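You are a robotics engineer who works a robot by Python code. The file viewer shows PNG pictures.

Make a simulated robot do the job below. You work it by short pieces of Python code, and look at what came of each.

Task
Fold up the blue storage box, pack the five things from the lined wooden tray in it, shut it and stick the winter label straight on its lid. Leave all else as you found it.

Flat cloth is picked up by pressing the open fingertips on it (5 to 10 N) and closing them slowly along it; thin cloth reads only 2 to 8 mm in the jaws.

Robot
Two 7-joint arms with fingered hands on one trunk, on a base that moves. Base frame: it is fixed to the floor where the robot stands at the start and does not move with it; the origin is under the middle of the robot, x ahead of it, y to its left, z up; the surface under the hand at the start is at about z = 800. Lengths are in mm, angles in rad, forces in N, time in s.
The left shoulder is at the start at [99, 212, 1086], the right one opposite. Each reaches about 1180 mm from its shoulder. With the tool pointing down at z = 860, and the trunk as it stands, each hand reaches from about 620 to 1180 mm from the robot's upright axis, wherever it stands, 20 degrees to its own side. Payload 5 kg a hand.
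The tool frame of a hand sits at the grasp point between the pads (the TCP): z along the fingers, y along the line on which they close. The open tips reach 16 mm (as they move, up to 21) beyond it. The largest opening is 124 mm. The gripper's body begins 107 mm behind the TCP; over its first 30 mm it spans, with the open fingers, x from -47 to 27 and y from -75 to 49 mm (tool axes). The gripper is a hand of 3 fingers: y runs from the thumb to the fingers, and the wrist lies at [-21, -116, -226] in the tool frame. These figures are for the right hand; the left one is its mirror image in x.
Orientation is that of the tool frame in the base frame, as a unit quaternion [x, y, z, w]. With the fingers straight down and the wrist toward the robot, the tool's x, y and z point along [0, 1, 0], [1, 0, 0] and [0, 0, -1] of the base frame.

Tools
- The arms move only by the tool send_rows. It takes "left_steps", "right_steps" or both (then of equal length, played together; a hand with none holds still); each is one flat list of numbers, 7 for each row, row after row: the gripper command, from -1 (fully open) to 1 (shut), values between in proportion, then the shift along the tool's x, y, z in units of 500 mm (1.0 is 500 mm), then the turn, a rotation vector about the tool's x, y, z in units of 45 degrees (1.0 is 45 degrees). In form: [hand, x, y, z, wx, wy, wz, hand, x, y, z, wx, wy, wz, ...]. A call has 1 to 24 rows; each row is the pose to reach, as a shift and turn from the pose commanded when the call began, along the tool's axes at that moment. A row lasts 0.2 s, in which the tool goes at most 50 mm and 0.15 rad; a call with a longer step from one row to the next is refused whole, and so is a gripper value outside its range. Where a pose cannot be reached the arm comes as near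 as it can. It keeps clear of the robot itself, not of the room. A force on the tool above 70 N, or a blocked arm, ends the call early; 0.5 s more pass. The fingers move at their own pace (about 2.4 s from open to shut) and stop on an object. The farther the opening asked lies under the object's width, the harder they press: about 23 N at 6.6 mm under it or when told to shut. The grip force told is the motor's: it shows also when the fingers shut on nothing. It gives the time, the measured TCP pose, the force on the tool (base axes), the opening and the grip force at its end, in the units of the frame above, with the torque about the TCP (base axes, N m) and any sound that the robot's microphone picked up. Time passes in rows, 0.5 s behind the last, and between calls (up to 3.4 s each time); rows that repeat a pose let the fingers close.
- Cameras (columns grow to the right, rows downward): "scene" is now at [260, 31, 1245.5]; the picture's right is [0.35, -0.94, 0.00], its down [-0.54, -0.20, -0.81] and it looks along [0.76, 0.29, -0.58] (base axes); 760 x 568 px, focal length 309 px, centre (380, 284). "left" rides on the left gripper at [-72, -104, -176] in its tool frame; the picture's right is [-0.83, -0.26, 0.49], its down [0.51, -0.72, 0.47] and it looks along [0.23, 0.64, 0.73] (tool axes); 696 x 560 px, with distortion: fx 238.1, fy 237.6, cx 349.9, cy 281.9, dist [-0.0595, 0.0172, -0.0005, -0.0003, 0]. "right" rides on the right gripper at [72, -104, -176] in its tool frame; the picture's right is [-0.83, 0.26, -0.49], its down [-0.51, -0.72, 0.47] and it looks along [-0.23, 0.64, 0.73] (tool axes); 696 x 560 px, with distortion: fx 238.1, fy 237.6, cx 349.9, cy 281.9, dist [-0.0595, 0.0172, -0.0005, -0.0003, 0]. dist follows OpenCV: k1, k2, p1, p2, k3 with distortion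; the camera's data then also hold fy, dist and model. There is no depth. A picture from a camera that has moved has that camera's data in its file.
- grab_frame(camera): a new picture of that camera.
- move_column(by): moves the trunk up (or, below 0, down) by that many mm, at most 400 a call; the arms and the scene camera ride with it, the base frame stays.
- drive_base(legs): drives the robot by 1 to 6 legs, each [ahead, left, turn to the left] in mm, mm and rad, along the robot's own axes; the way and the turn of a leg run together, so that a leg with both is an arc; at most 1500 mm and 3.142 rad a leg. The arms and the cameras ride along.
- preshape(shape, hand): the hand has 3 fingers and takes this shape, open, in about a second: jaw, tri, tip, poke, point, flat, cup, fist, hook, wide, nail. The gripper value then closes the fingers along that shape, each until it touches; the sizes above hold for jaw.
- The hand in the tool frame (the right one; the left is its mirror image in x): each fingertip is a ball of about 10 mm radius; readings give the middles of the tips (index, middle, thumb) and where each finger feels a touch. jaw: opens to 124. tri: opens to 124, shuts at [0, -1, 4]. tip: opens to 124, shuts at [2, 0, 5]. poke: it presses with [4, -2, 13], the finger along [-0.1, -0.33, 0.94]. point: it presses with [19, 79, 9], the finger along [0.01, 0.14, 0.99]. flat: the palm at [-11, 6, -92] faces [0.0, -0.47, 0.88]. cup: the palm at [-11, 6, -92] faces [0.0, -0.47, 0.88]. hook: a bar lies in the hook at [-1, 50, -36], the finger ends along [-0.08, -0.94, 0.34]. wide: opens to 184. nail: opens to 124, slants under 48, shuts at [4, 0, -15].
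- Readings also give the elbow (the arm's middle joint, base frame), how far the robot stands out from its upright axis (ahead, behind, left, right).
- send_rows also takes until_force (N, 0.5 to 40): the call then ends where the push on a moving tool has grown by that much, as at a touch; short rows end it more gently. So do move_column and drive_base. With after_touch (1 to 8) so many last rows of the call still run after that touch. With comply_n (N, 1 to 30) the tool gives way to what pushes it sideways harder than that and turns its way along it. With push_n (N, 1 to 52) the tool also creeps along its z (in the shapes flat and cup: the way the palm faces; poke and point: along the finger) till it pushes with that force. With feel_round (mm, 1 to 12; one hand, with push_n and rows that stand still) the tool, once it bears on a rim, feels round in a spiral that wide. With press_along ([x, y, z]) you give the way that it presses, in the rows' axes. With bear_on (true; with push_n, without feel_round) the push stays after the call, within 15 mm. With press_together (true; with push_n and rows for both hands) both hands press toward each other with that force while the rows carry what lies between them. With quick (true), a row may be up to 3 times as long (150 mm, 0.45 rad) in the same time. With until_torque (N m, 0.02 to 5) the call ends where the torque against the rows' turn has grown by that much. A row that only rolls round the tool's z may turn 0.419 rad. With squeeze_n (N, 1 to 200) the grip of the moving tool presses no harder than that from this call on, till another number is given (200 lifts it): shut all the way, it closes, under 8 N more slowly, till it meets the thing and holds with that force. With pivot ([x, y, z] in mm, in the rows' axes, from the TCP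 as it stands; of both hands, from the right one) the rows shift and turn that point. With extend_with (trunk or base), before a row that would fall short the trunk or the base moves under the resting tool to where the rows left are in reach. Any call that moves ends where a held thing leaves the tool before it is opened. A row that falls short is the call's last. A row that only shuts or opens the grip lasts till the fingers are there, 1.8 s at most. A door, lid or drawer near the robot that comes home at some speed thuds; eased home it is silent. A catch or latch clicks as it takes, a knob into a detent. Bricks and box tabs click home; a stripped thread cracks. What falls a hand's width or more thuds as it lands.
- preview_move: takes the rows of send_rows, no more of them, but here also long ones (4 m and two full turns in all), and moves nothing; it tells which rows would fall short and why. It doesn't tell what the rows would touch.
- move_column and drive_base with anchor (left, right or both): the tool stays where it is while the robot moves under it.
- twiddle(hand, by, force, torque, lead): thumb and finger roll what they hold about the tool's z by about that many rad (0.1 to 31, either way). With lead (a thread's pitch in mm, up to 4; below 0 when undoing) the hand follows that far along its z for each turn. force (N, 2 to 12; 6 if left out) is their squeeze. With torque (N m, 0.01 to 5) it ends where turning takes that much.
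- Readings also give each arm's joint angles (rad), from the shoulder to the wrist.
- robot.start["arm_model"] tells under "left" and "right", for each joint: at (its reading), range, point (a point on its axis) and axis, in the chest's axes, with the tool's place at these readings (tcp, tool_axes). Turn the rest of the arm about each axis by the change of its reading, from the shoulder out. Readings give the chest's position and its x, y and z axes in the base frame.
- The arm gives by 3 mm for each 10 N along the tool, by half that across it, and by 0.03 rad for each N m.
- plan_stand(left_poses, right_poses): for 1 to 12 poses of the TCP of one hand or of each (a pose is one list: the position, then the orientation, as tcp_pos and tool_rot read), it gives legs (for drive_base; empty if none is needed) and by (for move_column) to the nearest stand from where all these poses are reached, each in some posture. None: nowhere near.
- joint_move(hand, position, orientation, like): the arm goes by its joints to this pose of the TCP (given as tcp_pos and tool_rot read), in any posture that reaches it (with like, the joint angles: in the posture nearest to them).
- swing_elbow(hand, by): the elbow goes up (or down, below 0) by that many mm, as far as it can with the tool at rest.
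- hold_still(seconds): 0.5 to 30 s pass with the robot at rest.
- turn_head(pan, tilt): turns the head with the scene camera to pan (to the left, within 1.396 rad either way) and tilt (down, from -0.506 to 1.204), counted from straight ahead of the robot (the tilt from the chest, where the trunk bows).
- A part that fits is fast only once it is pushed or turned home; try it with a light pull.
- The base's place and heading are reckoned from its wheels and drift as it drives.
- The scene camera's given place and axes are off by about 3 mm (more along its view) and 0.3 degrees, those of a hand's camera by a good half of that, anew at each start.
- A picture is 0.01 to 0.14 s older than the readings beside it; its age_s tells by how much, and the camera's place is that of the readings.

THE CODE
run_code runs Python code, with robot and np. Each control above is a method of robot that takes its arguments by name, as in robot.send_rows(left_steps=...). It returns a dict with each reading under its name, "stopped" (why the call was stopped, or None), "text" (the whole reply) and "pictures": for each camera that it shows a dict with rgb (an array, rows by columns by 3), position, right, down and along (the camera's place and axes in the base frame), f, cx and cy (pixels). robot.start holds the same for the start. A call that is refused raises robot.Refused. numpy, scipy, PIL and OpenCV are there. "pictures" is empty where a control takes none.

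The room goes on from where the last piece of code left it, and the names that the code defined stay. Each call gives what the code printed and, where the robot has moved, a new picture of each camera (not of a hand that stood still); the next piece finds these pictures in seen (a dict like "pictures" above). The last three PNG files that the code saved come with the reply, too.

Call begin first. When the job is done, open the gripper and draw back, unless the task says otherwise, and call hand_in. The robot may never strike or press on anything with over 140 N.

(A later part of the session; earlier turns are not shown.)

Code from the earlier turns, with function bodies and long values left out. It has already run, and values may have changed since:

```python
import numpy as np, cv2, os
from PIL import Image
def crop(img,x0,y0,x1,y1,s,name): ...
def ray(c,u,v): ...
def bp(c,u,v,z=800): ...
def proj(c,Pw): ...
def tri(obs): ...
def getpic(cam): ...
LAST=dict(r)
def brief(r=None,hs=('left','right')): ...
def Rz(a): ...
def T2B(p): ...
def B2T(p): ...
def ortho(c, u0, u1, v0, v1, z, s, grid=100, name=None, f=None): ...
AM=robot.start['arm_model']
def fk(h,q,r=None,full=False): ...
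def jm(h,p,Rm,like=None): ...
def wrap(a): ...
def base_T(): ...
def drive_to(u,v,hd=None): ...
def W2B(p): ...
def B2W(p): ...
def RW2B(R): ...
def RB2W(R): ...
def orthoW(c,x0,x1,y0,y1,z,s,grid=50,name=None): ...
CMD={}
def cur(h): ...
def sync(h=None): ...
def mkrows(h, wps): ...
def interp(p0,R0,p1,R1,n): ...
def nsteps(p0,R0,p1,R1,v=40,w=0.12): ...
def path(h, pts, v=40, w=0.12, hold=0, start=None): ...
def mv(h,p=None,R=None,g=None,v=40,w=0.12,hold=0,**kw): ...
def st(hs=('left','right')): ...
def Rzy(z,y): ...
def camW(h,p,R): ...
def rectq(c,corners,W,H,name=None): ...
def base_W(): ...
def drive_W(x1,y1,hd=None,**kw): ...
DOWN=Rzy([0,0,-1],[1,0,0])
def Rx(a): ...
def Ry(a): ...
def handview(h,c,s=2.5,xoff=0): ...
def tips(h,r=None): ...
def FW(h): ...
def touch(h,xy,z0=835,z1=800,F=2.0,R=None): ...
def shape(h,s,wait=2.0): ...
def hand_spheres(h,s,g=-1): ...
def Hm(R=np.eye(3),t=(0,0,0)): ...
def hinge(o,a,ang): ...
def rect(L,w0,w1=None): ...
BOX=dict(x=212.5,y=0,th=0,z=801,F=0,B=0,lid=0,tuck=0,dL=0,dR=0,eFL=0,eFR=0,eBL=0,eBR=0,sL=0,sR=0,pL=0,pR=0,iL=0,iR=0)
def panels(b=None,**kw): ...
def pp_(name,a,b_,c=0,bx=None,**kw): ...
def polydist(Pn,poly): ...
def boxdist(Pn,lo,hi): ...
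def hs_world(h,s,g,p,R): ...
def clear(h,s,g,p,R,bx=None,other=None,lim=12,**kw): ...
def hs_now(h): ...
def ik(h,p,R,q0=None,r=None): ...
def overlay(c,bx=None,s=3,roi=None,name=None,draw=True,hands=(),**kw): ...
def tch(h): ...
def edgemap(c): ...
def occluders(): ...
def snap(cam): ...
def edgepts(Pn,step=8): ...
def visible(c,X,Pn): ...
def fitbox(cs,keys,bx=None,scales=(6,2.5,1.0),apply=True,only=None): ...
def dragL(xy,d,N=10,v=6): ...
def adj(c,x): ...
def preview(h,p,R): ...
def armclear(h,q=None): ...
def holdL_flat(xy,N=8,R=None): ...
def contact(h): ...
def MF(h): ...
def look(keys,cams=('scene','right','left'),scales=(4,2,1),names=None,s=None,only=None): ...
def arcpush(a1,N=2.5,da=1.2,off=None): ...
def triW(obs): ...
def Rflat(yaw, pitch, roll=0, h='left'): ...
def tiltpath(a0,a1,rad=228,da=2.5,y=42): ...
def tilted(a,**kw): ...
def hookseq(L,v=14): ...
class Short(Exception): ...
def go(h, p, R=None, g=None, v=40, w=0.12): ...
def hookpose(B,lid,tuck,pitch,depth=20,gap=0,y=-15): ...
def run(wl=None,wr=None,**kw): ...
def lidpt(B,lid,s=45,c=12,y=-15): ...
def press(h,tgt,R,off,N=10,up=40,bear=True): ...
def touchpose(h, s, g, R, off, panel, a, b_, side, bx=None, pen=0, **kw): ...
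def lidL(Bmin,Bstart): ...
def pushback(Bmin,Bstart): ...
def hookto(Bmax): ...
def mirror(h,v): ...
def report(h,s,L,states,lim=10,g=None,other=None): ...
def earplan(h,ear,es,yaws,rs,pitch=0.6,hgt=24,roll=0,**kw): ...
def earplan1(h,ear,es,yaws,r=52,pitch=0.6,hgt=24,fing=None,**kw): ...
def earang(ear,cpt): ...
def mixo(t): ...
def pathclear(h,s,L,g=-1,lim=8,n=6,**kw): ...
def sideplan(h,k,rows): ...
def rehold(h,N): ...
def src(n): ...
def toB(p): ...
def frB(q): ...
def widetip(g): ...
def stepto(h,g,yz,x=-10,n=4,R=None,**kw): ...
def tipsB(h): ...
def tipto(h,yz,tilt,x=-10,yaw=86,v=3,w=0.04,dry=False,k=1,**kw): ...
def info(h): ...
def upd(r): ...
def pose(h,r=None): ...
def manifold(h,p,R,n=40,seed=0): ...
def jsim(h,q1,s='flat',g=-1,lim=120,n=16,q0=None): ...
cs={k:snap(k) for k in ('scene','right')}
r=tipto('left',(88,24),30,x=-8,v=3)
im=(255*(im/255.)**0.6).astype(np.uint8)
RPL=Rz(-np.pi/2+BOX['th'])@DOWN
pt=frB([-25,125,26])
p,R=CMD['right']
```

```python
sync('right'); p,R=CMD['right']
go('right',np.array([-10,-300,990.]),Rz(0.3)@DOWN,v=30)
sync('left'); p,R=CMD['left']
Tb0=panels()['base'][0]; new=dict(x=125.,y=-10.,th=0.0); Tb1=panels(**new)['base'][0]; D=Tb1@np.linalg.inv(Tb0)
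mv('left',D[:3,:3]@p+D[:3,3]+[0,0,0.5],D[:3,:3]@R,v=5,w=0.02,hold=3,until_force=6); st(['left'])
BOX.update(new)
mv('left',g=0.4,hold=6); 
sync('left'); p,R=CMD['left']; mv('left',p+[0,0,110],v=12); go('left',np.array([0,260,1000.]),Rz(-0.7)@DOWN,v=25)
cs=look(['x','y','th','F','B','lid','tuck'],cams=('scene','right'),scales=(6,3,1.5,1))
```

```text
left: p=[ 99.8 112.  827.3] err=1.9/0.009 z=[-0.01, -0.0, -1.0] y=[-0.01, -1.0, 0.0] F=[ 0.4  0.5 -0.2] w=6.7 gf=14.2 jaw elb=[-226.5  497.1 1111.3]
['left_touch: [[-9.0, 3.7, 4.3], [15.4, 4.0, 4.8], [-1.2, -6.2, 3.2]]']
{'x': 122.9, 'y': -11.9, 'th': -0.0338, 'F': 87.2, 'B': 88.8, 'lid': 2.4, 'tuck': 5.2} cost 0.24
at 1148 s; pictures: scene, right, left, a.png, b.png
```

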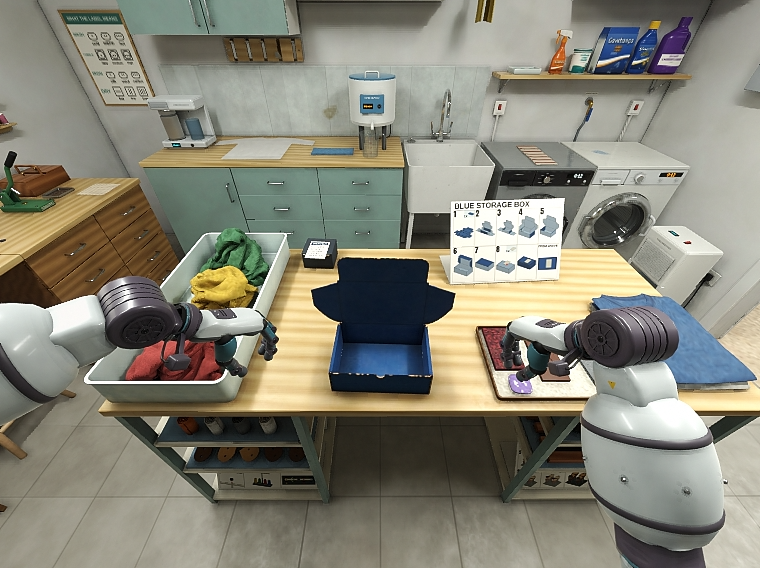

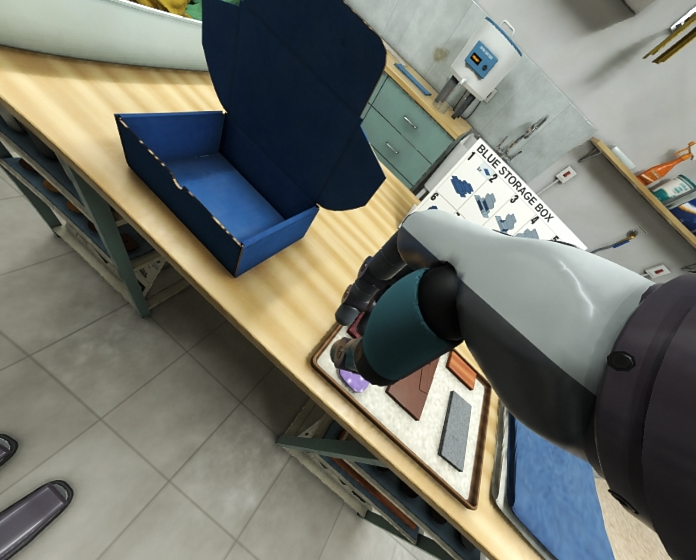

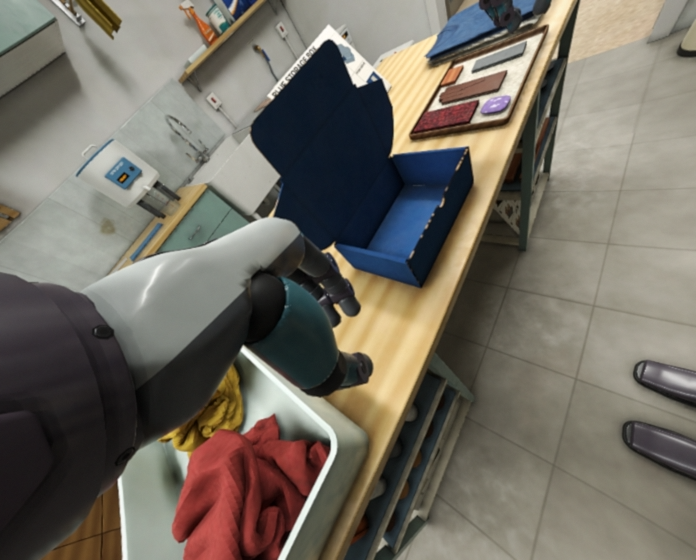

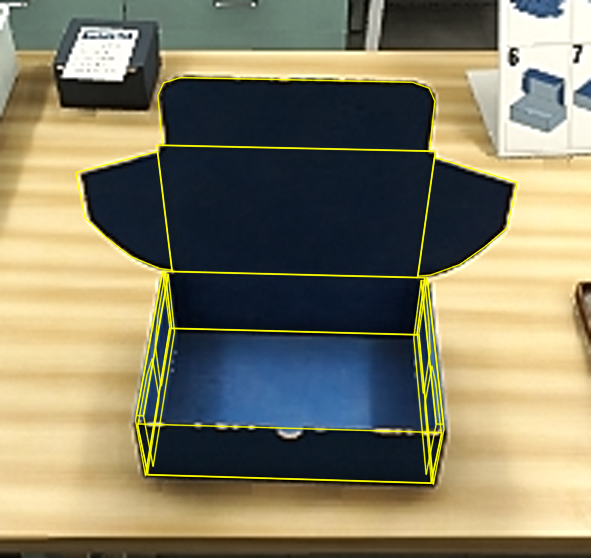

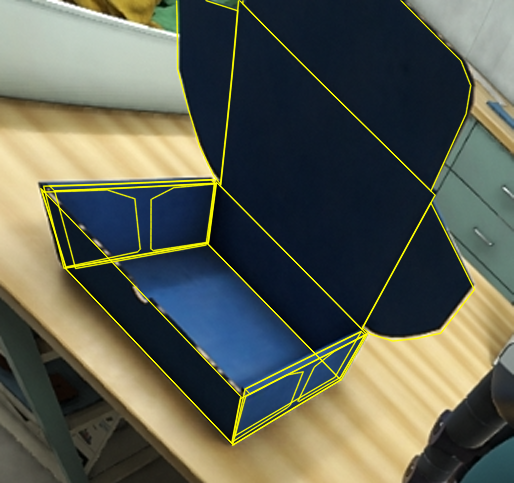

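```python
def zoomW(c,Pw,half=60,s=6,gam=0.6,name=None):
    u=proj(c,W2B(np.atleast_2d(Pw)))[0]; H,W=c['rgb'].shape[:2]
    hx,hy=(half,half) if np.isscalar(half) else half
    x0,y0,x1,y1=max(0,int(u[0]-hx)),max(0,int(u[1]-hy)),min(W,int(u[0]+hx)),min(H,int(u[1]+hy))
    im=cv2.resize(c['rgb'][y0:y1,x0:x1],None,fx=s,fy=s,interpolation=cv2.INTER_CUBIC); im=(255*(im/255.)**gam).astype(np.uint8)
    if name: Image.fromarray(im).save(name)
    return im
Rv=Rz(-0.7)@DOWN; pv=frB([-15,40,110])
print(pathclear('left','jaw',[CMD['left'],(pv,Rv)],g=0.8,lim=20))
go('left',pv,Rv,g=0.8,v=25); mv('left',pv-[0,0,70],v=12,hold=2)
zoomW(snap('left'),frB([0,-122,40]),(85,70),6,name='a.png')
mv('left',pv,v=15); go('left',np.array([0,260,1000.]),Rv,v=30)
Rv=Rz(0.7)@DOWN; pv=frB([-15,-40,110])
go('right',pv,Rv,g=0.8,v=25); mv('right',pv-[0,0,70],v=12,hold=2)
zoomW(snap('right'),frB([0,122,40]),(85,70),6,name='b.png')
mv('right',pv,v=15,hold=1)
```

```text
{}
at 1165 s; pictures: scene, right, left, a.png, b.png
```

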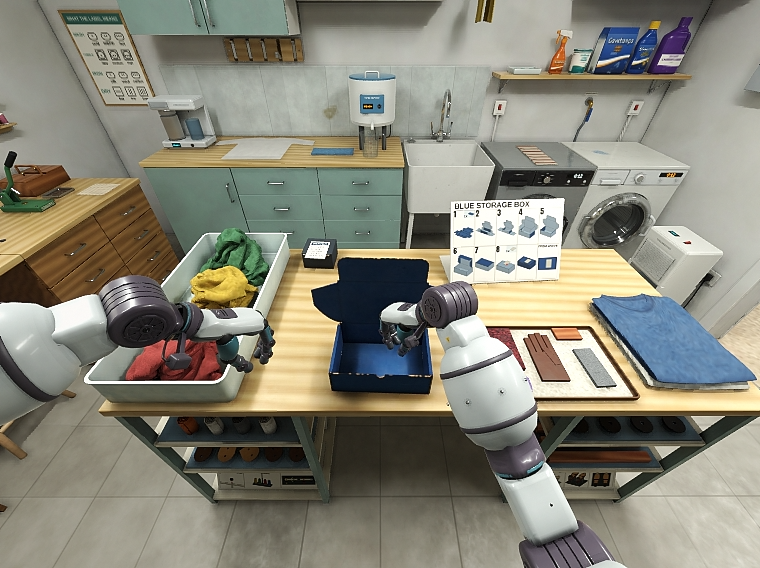

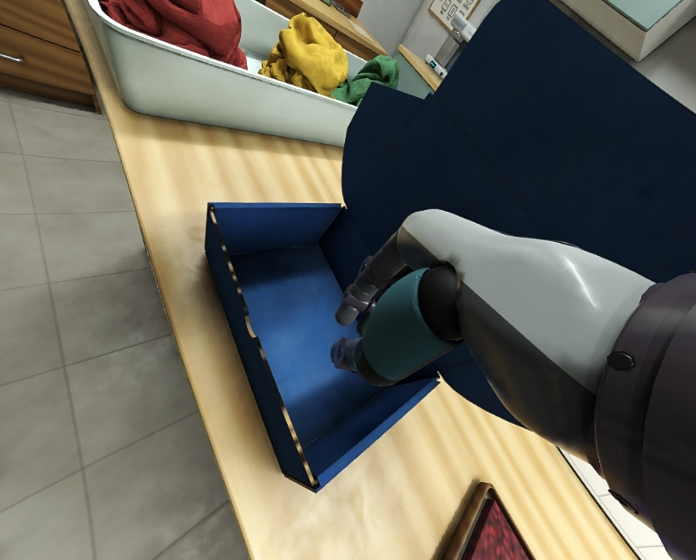

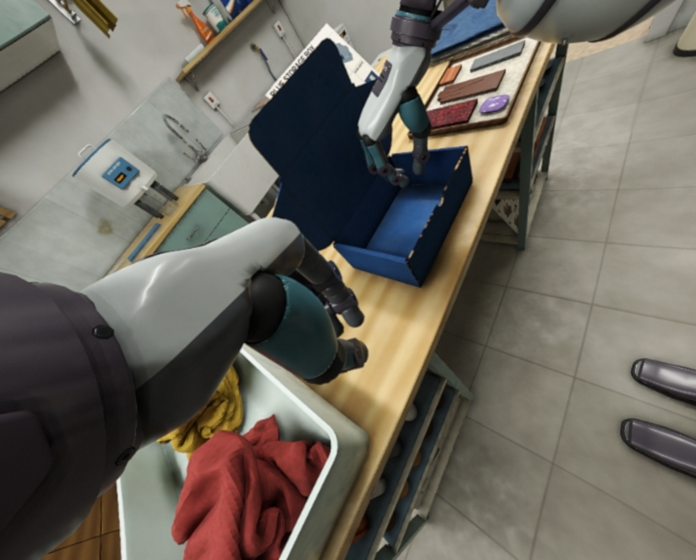

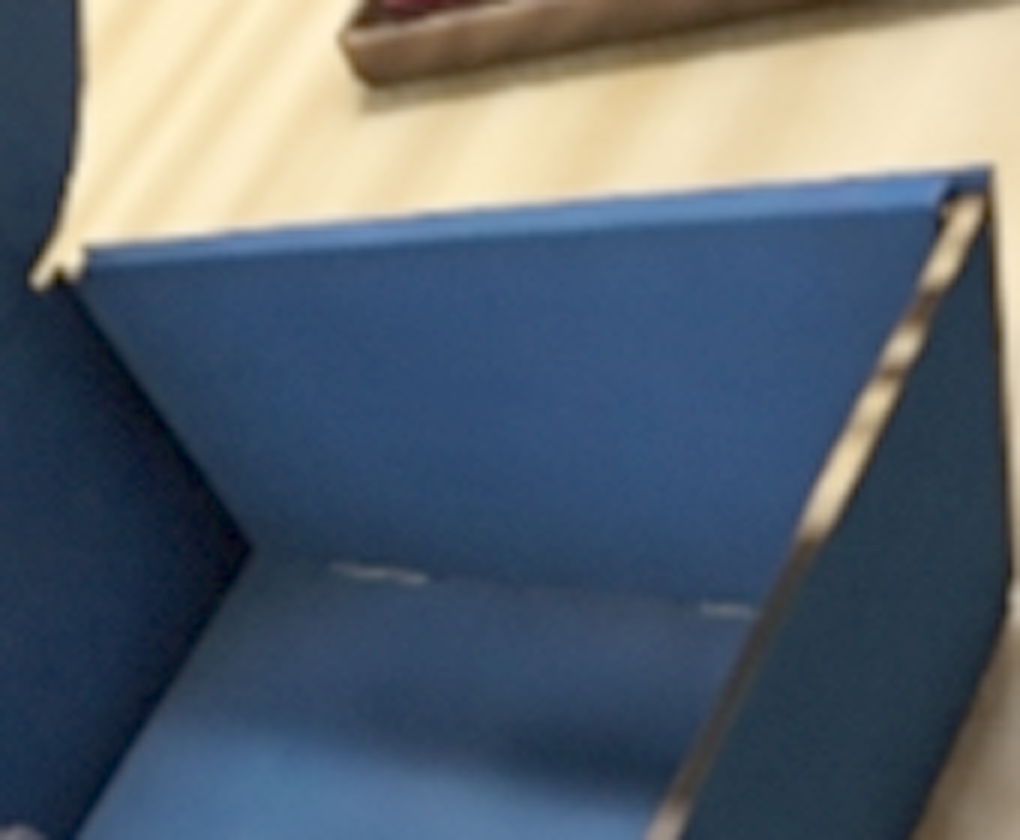

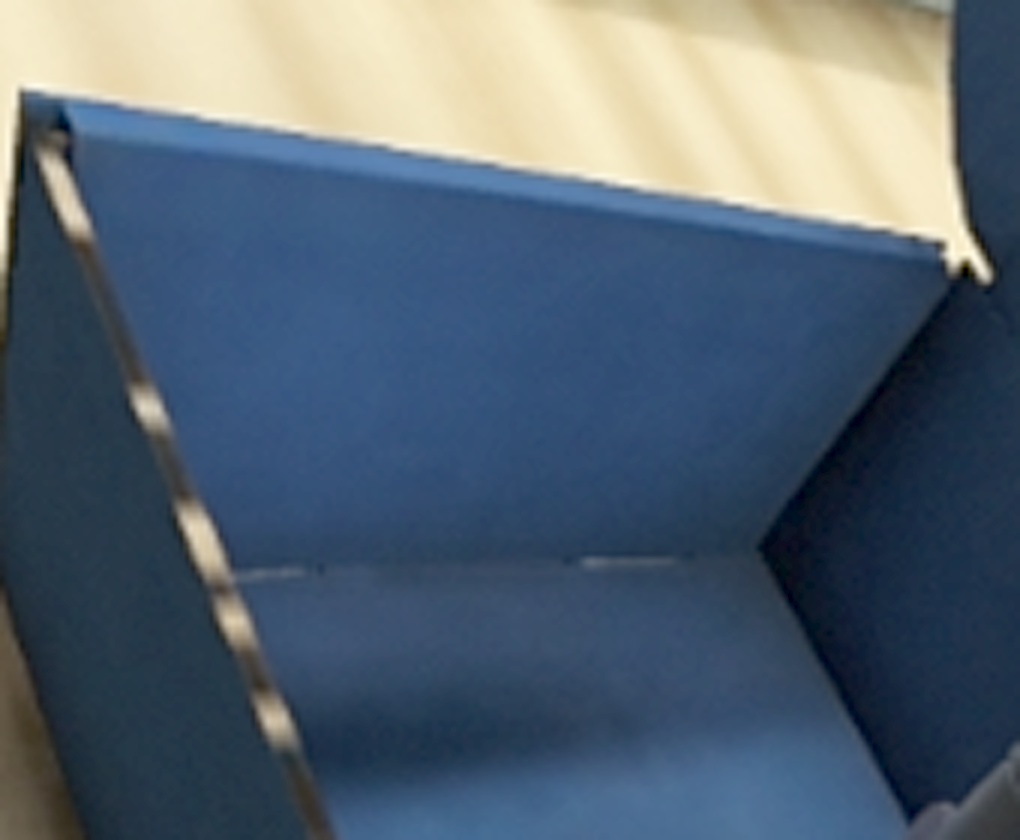

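```python
def rimpress(h,N=10):
    sg=-1 if h=='right' else 1
    R=Rz(-sg*np.radians(80)+BOX['th'])@DOWN; p=frB([-10,sg*127,87+12])
    print(pathclear(h,'jaw',[CMD[h],(p+[0,0,30],R)],g=1,lim=15))
    go(h,p+[0,0,30],R,g=0.97,v=20); mv(h,p+[0,0,12],v=6,hold=2)
    mv(h,p-[0,0,10],v=1.5,until_force=2.5); print(toB(cur(h)[0]),FW(h),LAST.get(h+'_touch'))
    mv(h,hold=8,push_n=N,press_along=[0,0,1.]); print(toB(cur(h)[0]),FW(h),LAST.get(h+'_touch'))
    mv(h,p+[0,0,35],v=5,hold=3)
mv('right',CMD['right'][0]+[0,0,20],v=15)
rimpress('right'); go('right',np.array([20,-300,990.]),Rz(0.5)@DOWN,v=25)
rimpress('left'); go('left',np.array([0,260,1000.]),Rz(-0.7)@DOWN,v=25)
cs=look(['x','y','th','F','B','lid','tuck'],cams=('scene','right'),scales=(3,1.5,1))
```

```text
{}
[  -8.6 -126.1   99.2] [-0.2 -0.6  1.6] None
[  -8.4 -126.7   98.9] [ 0.2  1.  11.4] [None, [-9.8, -0.9, 11.2], None]
{}
[-10.9 129.6  99.5] [ 0.  -0.5  0.1] None
[ -9.9 130.2  97.9] [-0.  -0.7 10.8] None
{'x': 123.3, 'y': -12.1, 'th': -0.0374, 'F': 87.5, 'B': 89.1, 'lid': 2.0, 'tuck': 5.5} cost 0.25
at 1192 s; pictures: scene, right, left, a.png, b.png
```

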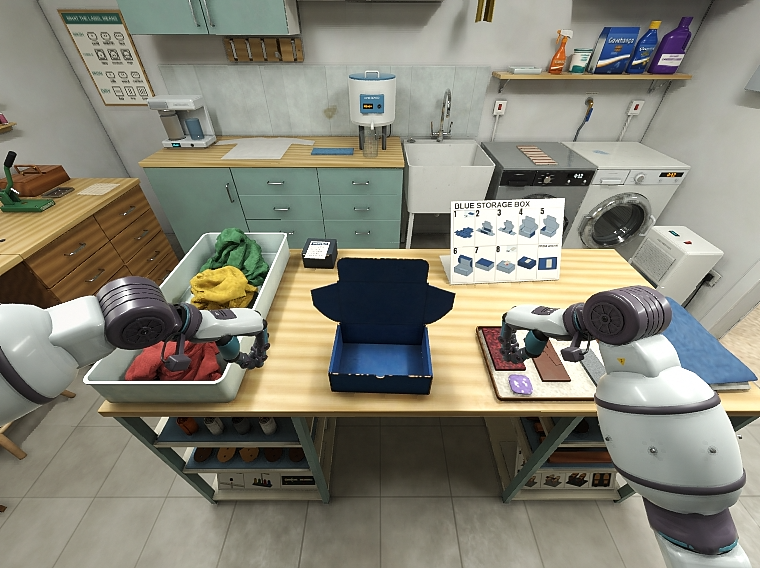

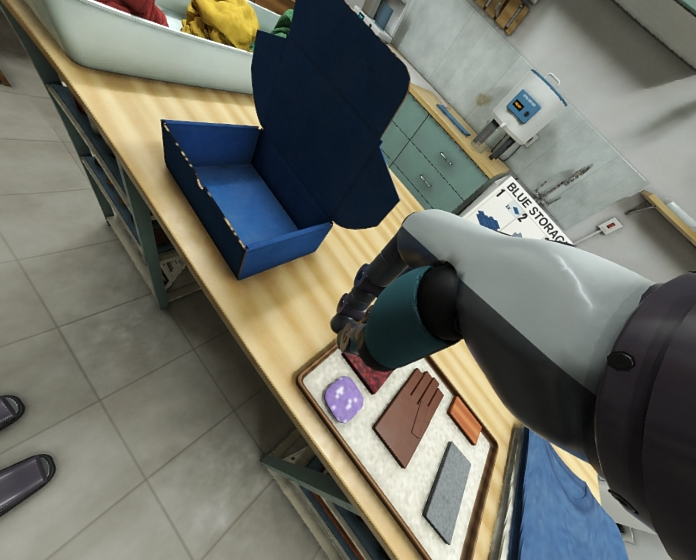

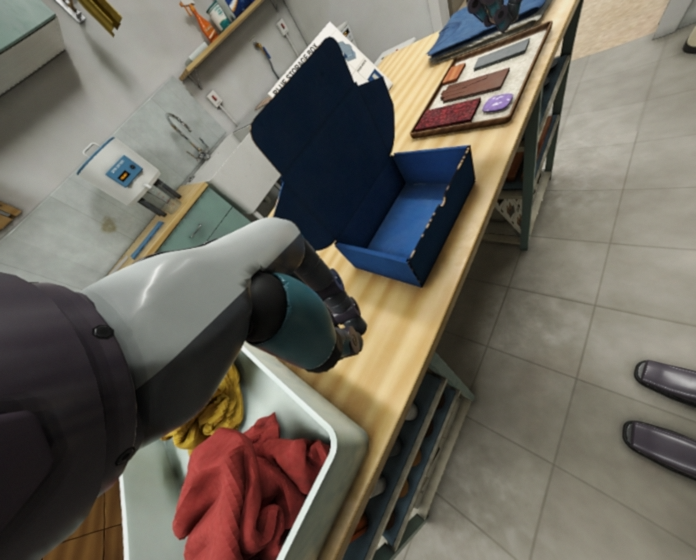

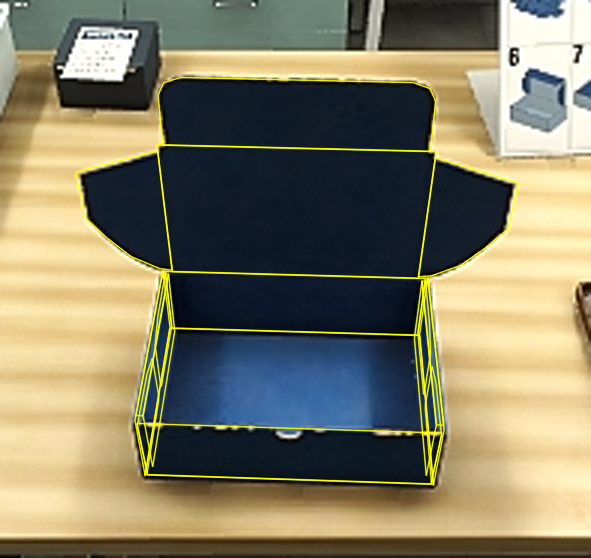

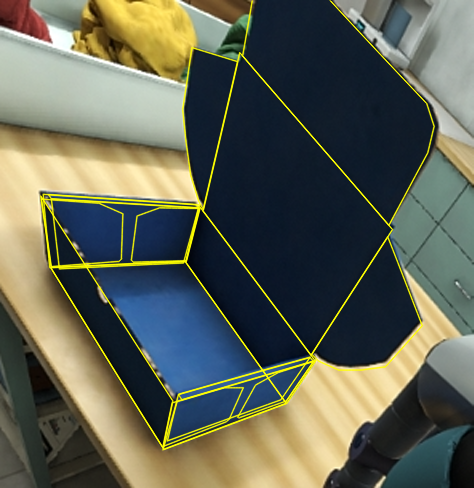

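```python
TV=[]
for p,R in [([130,-330,960],Rz(0.5)@DOWN),([170,-440,950],Rz(0.3)@DOWN),([170,-640,950],Rz(0.6)@DOWN)]:
    go('right',np.array(p,float),R,v=30); TV.append(snap('right')); print(armclear('right'),B2W(TV[-1]['position']))
go('right',np.array([-60,-330,1000.]),Rz(0.6)@DOWN,v=30)
TV.append(snap('right'))
ims=[np.array(orthoW(c,-10,300,-720,-290,815,1.6,grid=50)) for c in TV]
print([i.shape for i in ims])
Image.fromarray(np.vstack([np.hstack(ims[:2]),np.hstack(ims[2:])])).save('a.png')
```

```text
{} [   2.2 -316.5 1135.8]
{} [  49.7 -403.2 1126.6]
{} [  42.1 -639.7 1124.7]
[(496, 688, 3), (496, 688, 3), (496, 688, 3), (496, 688, 3)]
at 1202 s; pictures: scene, right, a.png
```

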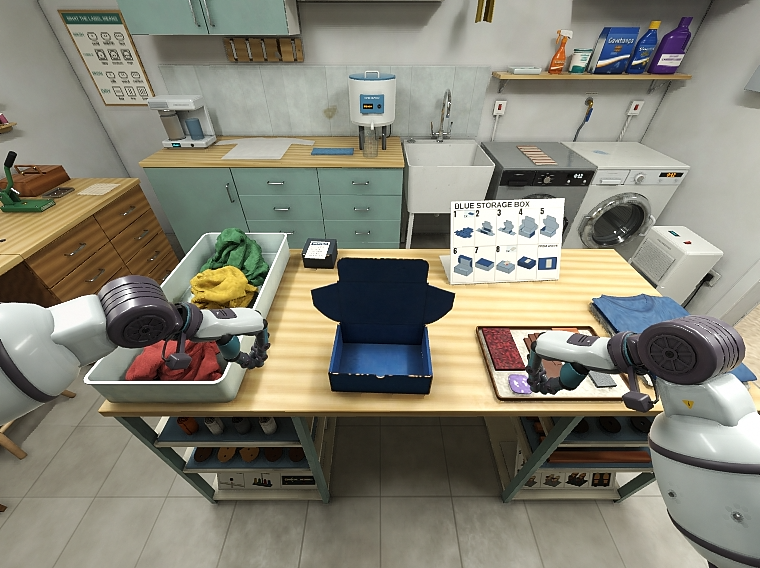

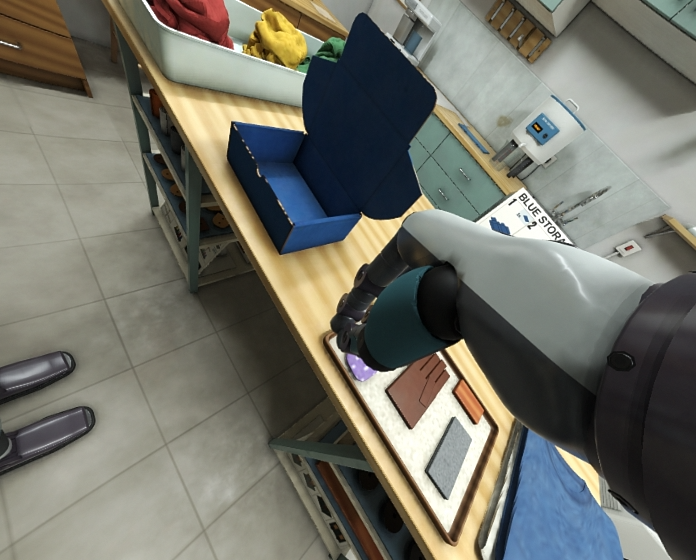

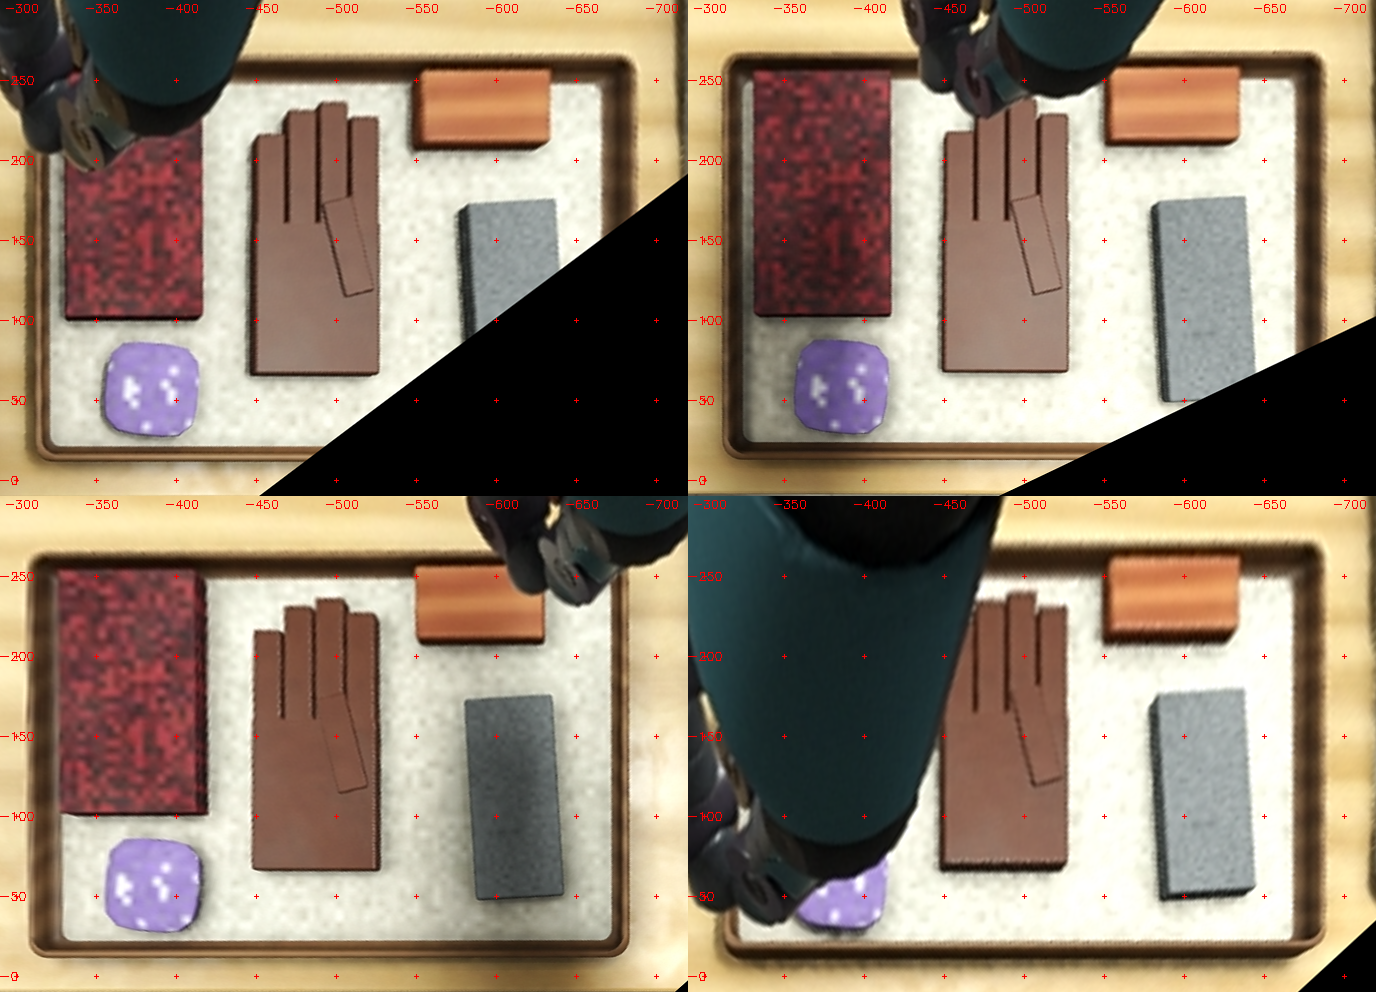

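```python
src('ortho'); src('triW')
ims=[np.array(orthoW(c,20,280,-680,-310,815,2.7,grid=20)) for c in (TV[0],TV[2],TV[3])]
for i,n in zip(ims,'abc'): Image.fromarray(i).save(n+'.png')
print([B2W(c['position']) for c in TV])
```

```text
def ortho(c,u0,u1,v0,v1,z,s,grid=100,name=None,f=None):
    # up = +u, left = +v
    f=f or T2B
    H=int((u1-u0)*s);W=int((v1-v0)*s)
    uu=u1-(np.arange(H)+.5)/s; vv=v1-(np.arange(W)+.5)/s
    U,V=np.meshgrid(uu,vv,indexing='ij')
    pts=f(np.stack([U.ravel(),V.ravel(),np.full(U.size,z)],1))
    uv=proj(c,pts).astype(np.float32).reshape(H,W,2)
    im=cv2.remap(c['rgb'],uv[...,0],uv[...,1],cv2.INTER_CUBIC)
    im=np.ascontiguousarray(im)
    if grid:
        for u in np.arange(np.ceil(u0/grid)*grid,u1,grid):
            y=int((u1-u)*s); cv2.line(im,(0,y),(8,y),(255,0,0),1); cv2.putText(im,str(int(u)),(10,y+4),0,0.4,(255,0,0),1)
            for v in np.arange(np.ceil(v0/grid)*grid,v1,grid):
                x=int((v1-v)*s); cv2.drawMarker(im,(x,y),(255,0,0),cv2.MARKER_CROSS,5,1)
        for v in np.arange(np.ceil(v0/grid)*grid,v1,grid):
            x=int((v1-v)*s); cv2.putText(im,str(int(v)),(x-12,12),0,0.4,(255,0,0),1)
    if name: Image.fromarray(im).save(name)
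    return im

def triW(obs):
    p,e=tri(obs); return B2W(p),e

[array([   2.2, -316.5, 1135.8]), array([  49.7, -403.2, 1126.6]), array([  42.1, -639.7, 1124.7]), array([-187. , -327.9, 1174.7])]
at 1202 s; pictures: a.png, b.png, c.png
```

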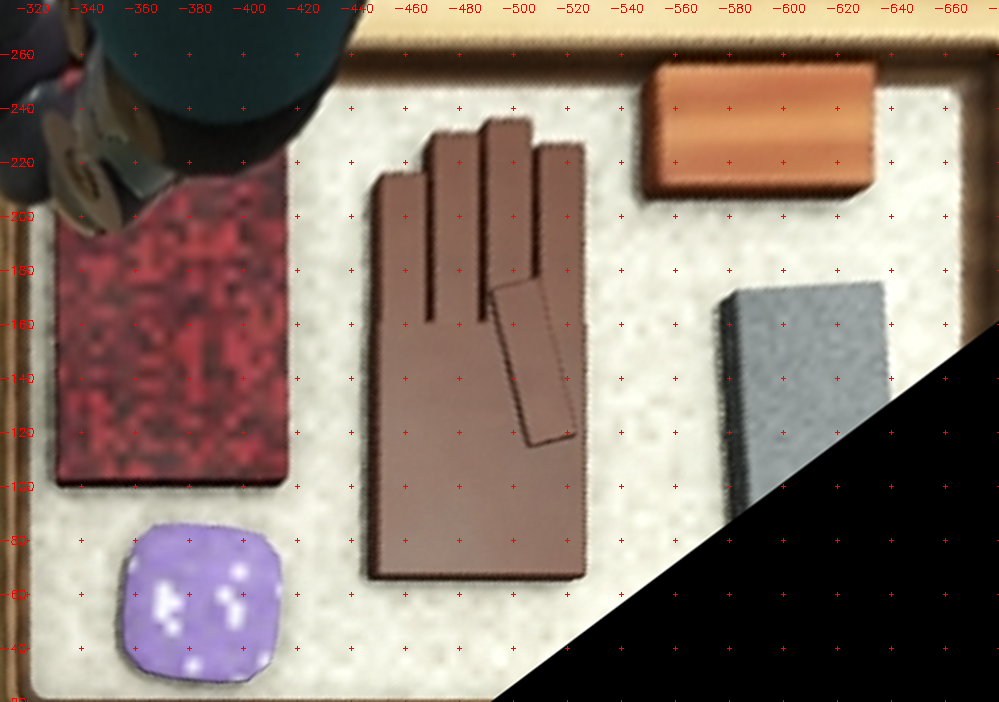

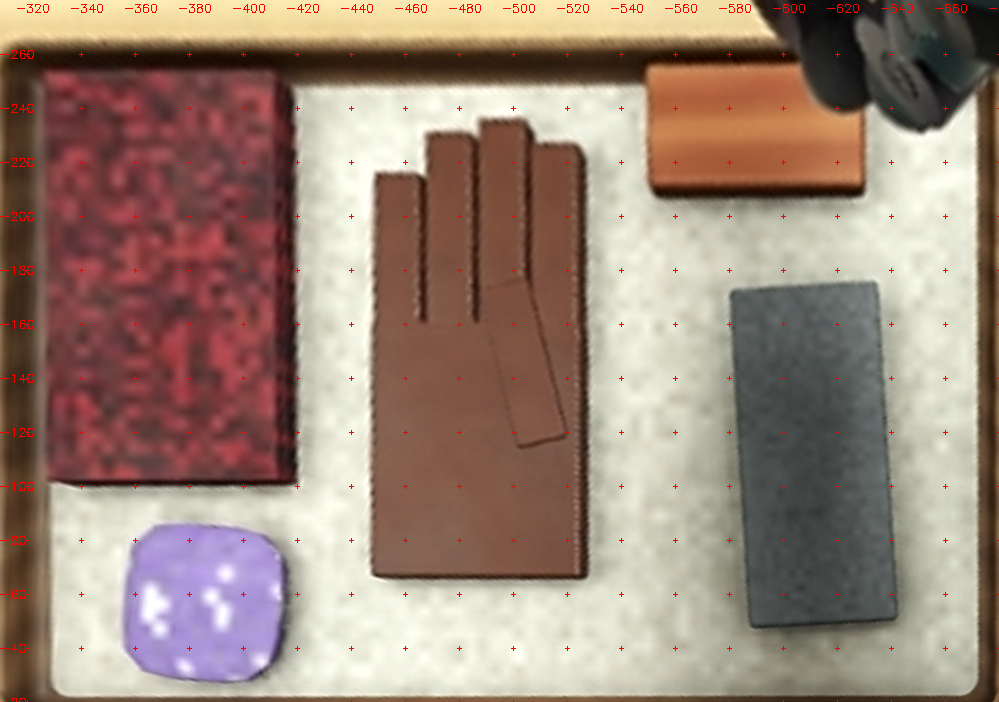

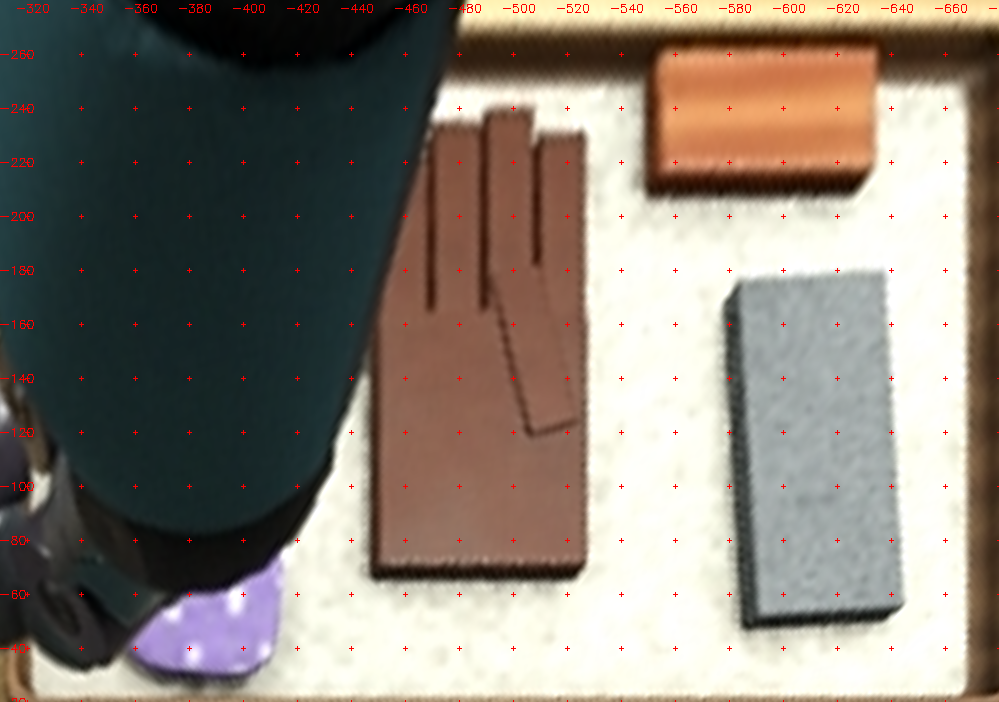

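```python
def gw(w): return float(1-2*w/124)
RT=Rz(-np.pi/2)@DOWN
for p in ([145,-487,826],[232,-591,826],[112,-610,826],[178,-374,826]):
    for R in (RT,Rz(np.pi/2)@DOWN):
        q,e,el,wr=ik('right',np.array(p,float),R); rg=np.array(AM['right']['range']); m=np.minimum(q-rg[:,0],rg[:,1]-q)
        print(p,np.round(q,2).tolist(),round(e,1),round(m.min(),2),armclear('right',q),clear('right','jaw',gw(97),np.array(p,float),R,lim=40).get('stand'))
RB=Rz(BOX['th'])@DOWN
for w,z in ((87,18),(95,26),(65,37)):
    for x in (-10,-5,0):
        print(w,x,clear('right','jaw',gw(w),frB([x,0,z]),RB,lim=25))
```

```text
[145, -487, 826] [0.56, -0.35, 1.09, 1.67, -2.81, 0.69, 2.95] 191.0 0.05 {'table': 69, 'tray': 66} None
[145, -487, 826] [0.75, 0.54, -0.01, 0.99, -2.06, 1.8, 1.39] 0.0 0.21 {} None
[232, -591, 826] [1.39, -0.19, 1.73, 1.05, -1.93, -0.76, 0.96] 0.0 0.21 {} None
[232, -591, 826] [1.25, 0.53, -0.01, 0.16, -2.35, 1.57, 0.96] 25.1 0.12 {} None
[112, -610, 826] [1.79, -0.06, 2.43, 1.45, -2.81, -0.21, 1.25] 0.0 0.05 {} None
[112, -610, 826] [0.82, 0.65, 0.03, 0.75, -2.08, 1.83, 1.16] 0.0 0.17 {} None
[178, -374, 826] [0.48, -0.35, 0.9, 1.63, -2.81, 0.7, 2.95] 216.6 0.05 {'table': 51, 'tray': 40} None
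[178, -374, 826] [0.76, 0.43, -0.08, 1.08, -2.09, 1.75, 1.53] 0.0 0.26 {} None
87 -10 {'base': (1.8, 'mid3'), 'F': (4.9, 'th2'), 'B': (9.2, 'mid1'), 'lid': (17.0, 'mid1'), 'table': (4.5, 'mid3')}
87 -5 {'base': (1.8, 'mid3'), 'F': (9.9, 'th2'), 'B': (4.2, 'mid1'), 'lid': (12.7, 'mid1'), 'table': (4.5, 'mid3')}
87 0 {'base': (1.8, 'mid3'), 'F': (14.9, 'th2'), 'B': (-0.8, 'mid1'), 'lid': (8.4, 'mid1'), 'table': (4.5, 'mid3')}
95 -10 {'base': (9.8, 'mid3'), 'F': (2.8, 'th2'), 'B': (7.7, 'mid1'), 'lid': (11.0, 'mid1'), 'table': (12.5, 'mid3')}
95 -5 {'base': (9.8, 'mid3'), 'F': (7.8, 'th2'), 'B': (2.7, 'mid1'), 'lid': (6.8, 'mid1'), 'table': (12.5, 'mid3')}
95 0 {'base': (9.8, 'mid3'), 'F': (12.8, 'th2'), 'B': (-2.3, 'mid1'), 'lid': (2.6, 'mid1'), 'table': (12.5, 'mid3')}
65 -10 {'base': (20.8, 'mid3'), 'F': (10.2, 'th1'), 'B': (13.8, 'mid1'), 'lid': (14.2, 'mid1'), 'table': (23.5, 'mid3')}
65 -5 {'base': (20.8, 'mid3'), 'F': (14.6, 'th1'), 'B': (8.8, 'mid1'), 'lid': (9.3, 'mid1'), 'table': (23.5, 'mid3')}
65 0 {'base': (20.8, 'mid3'), 'F': (19.1, 'th1'), 'B': (3.8, 'mid1'), 'lid': (4.4, 'mid1'), 'table': (23.5, 'mid3')}
at 1202 s; pictures: none, as the robot has not moved
```

```python
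print(LAST['right_joint angles'],LAST['left_joint angles'])
def showman(h,p,R,n=24):
    M=manifold(h,np.array(p,float),R,n); print(p)
    for sgn in (-1,1):
        m=sorted([x for x in M if np.sign(x[0][5])==sgn],key=lambda x:-x[2])[:2]
        for q,el,mg in m: print('   ',np.round(q,2).tolist(),'elb',np.round(el).tolist(),'m',round(mg,2),armclear(h,q))
for p in ([145,-487,826],[232,-591,826],[112,-610,826]): showman('right',p,RT)
showman('right',frB([-7,0,20]),RB)
```

```text
[0.115, 0.522, 0.265, 2.304, -2.211, 1.663, 2.847] [0.812, 1.293, -0.908, 2.204, 1.143, -0.883, 0.194]
[145, -487, 826]
    [1.34, 0.91, -1.68, 1.48, 0.84, -1.55, 2.31] elb [-219.0, -575.0, 1244.0] m 0.45 {}
    [0.54, 0.29, -0.02, 1.48, -0.38, -1.79, 1.38] elb [-309.0, -355.0, 958.0] m 0.22 {}
    [1.35, 0.91, -1.7, 1.48, -2.29, 1.55, -0.82] elb [-217.0, -575.0, 1248.0] m 0.46 {}
    [0.58, 0.01, 0.31, 1.48, 2.41, 1.63, -2.02] elb [-285.0, -233.0, 949.0] m 0.38 {}
[232, -591, 826]
    [1.28, 0.81, -1.51, 1.06, 0.8, -1.41, 2.0] elb [-194.0, -543.0, 1219.0] m 0.59 {}
    [0.8, 0.22, 0.24, 1.05, -0.57, -1.51, 1.22] elb [-208.0, -334.0, 1019.0] m 0.5 {}
    [1.53, 0.78, -2.0, 1.05, -2.06, 1.26, -1.03] elb [-162.0, -533.0, 1283.0] m 0.57 {}
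    [0.88, 0.04, 0.59, 1.05, 2.24, 1.36, -2.08] elb [-176.0, -259.0, 1031.0] m 0.44 {}
[112, -610, 826]
    [1.32, 1.07, -1.68, 1.45, 0.83, -1.41, 2.19] elb [-277.0, -621.0, 1263.0] m 0.59 {}
    [0.71, 0.94, -0.74, 1.45, 0.44, -1.64, 1.89] elb [-335.0, -591.0, 1129.0] m 0.37 {}
    [1.24, 1.07, -1.57, 1.45, -2.35, 1.44, -0.98] elb [-285.0, -622.0, 1249.0] m 0.51 {}
    [0.69, -0.05, 0.69, 1.45, 2.29, 1.39, -2.31] elb [-247.0, -219.0, 971.0] m 0.35 {}
[116.3 -11.9 821. ]
    [0.81, 0.47, -1.12, 1.78, 0.2, -1.38, 1.14] elb [-232.0, -406.0, 1031.0] m 0.63 {}
    [1.45, 0.49, -1.94, 1.78, 0.49, -1.17, 1.74] elb [-96.0, -416.0, 1239.0] m 0.62 {}
    [1.4, 0.51, -1.88, 1.78, -2.67, 1.19, -1.45] elb [-105.0, -422.0, 1221.0] m 0.19 {}
    [1.1, 0.54, -1.49, 1.78, -2.79, 1.3, -1.72] elb [-164.0, -434.0, 1121.0] m 0.07 {}
at 1202 s; pictures: none, as the robot has not moved
```

```python
go('right',np.array([40,-450,1000.]),Rz(0.6)@DOWN,v=30)
pf=np.array([60,-450,1010.]); Rf=Rz(-0.3)@DOWN
q,e,el,wr=ik('right',pf,Rf,[0.6,0.6,-0.5,2.1,0.2,-1.4,1.0]); print(np.round(q,2).tolist(),e,el,LAST['right_joint angles']); jsim('right',q,'jaw',0.97,lim=150)
```

```text
[0.3, 1.02, -0.13, 2.09, 0.64, -1.41, 0.79] 0.00624563551679171 [-443.2 -621.6 1122.7] [0.302, 0.627, 0.284, 1.934, -2.112, 1.618, 2.649]
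tcp [  38. -467. 1000.] [ 207. -316. 1322.] elb [-443. -622.  998.] [-425. -506. 1123.] {}
at 1204 s; pictures: scene, right
```

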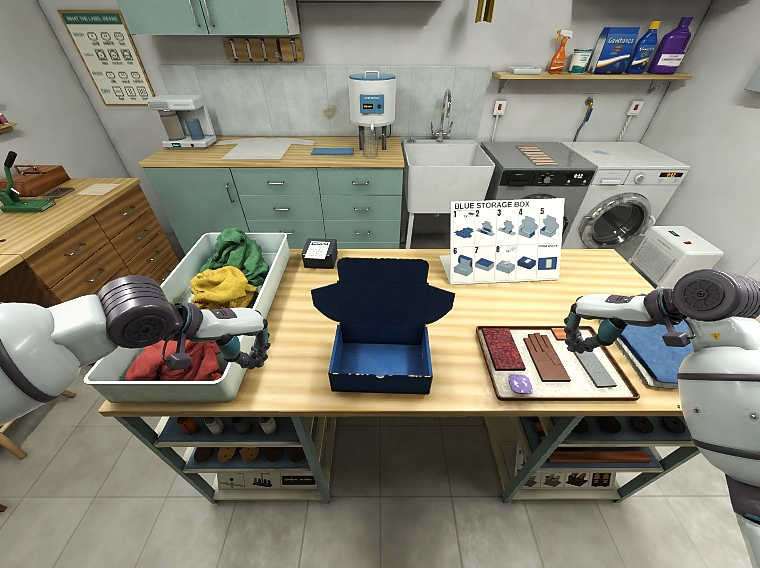

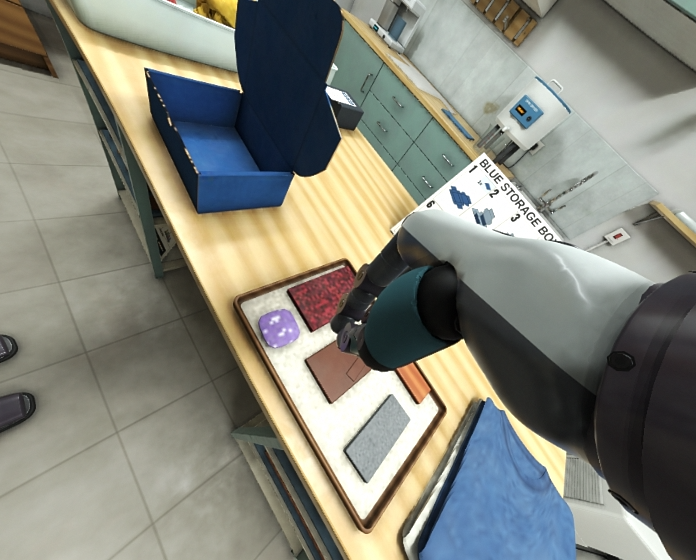

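```python
def jmq(h,q):
    a,b=fk(h,q); r=jm(h,a,b,like=q); sync(h); print(LAST[h+'_joint angles'],cur(h)[0],r['stopped']); return r
q0=np.array(LAST['right_joint angles'])
for f in (0.5,1.0):
    try: jmq('right',q0+(q-q0)*f)
    except robot.Refused as e: print('refused',e); break
```

```text
[1.208, 1.44, -1.281, 2.019, -1.506, -0.67, 2.878] [ 169.8 -361.2 1320.2] None
[0.3, 1.007, -0.131, 2.091, 0.625, -1.415, 0.789] [  60.8 -449.4 1005. ] None
at 1212 s; pictures: scene, right
```

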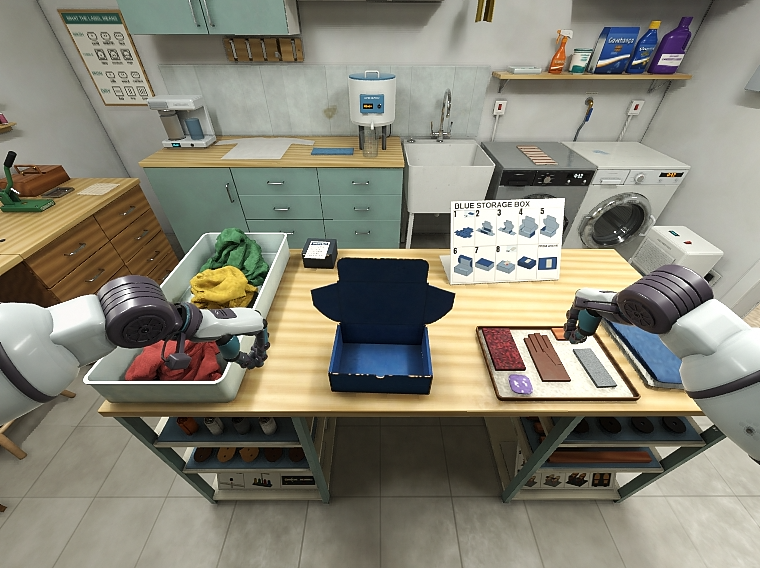

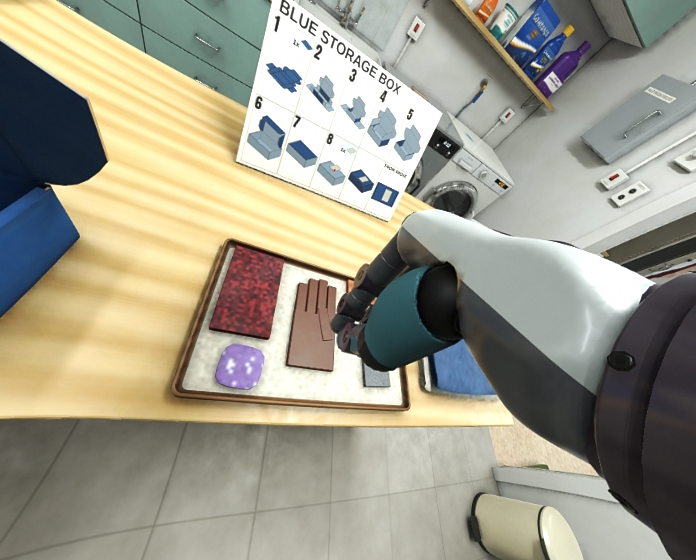

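```python
def lowest(h):
    p,R=cur(h); return [round(float((p+R@np.array(t))[2]),1) for t in LAST[h+'_fingertips']]
def descend(h,p,R,w,z0=838,z1=815,F=2.0,up=890):
    go(h,np.array([p[0],p[1],up]),R,g=gw(w),v=30)
    go(h,np.array([p[0],p[1],z0]),R,v=12)
    r=mv(h,np.array([p[0],p[1],z1]),v=1.5,until_force=F)
    print(cur(h)[0],'tipz',lowest(h),'w',LAST[h+'_grip_width'],FW(h),contact(h),r['stopped'] is not None,armclear(h))
descend('right',[146,-486.5],RT,92)
zoomW(snap('right'),cur('right')[0],(150,120),3.3,gam=0.9,name='a.png')
```

```text
[ 146.2 -485.6  820.9] tipz [815.8, 816.0, 818.3] w 90.4 [ 1.  -0.4  0.5] [[137.1, -541.7, 804.0]] True {}
at 1223 s; pictures: scene, right, a.png
```

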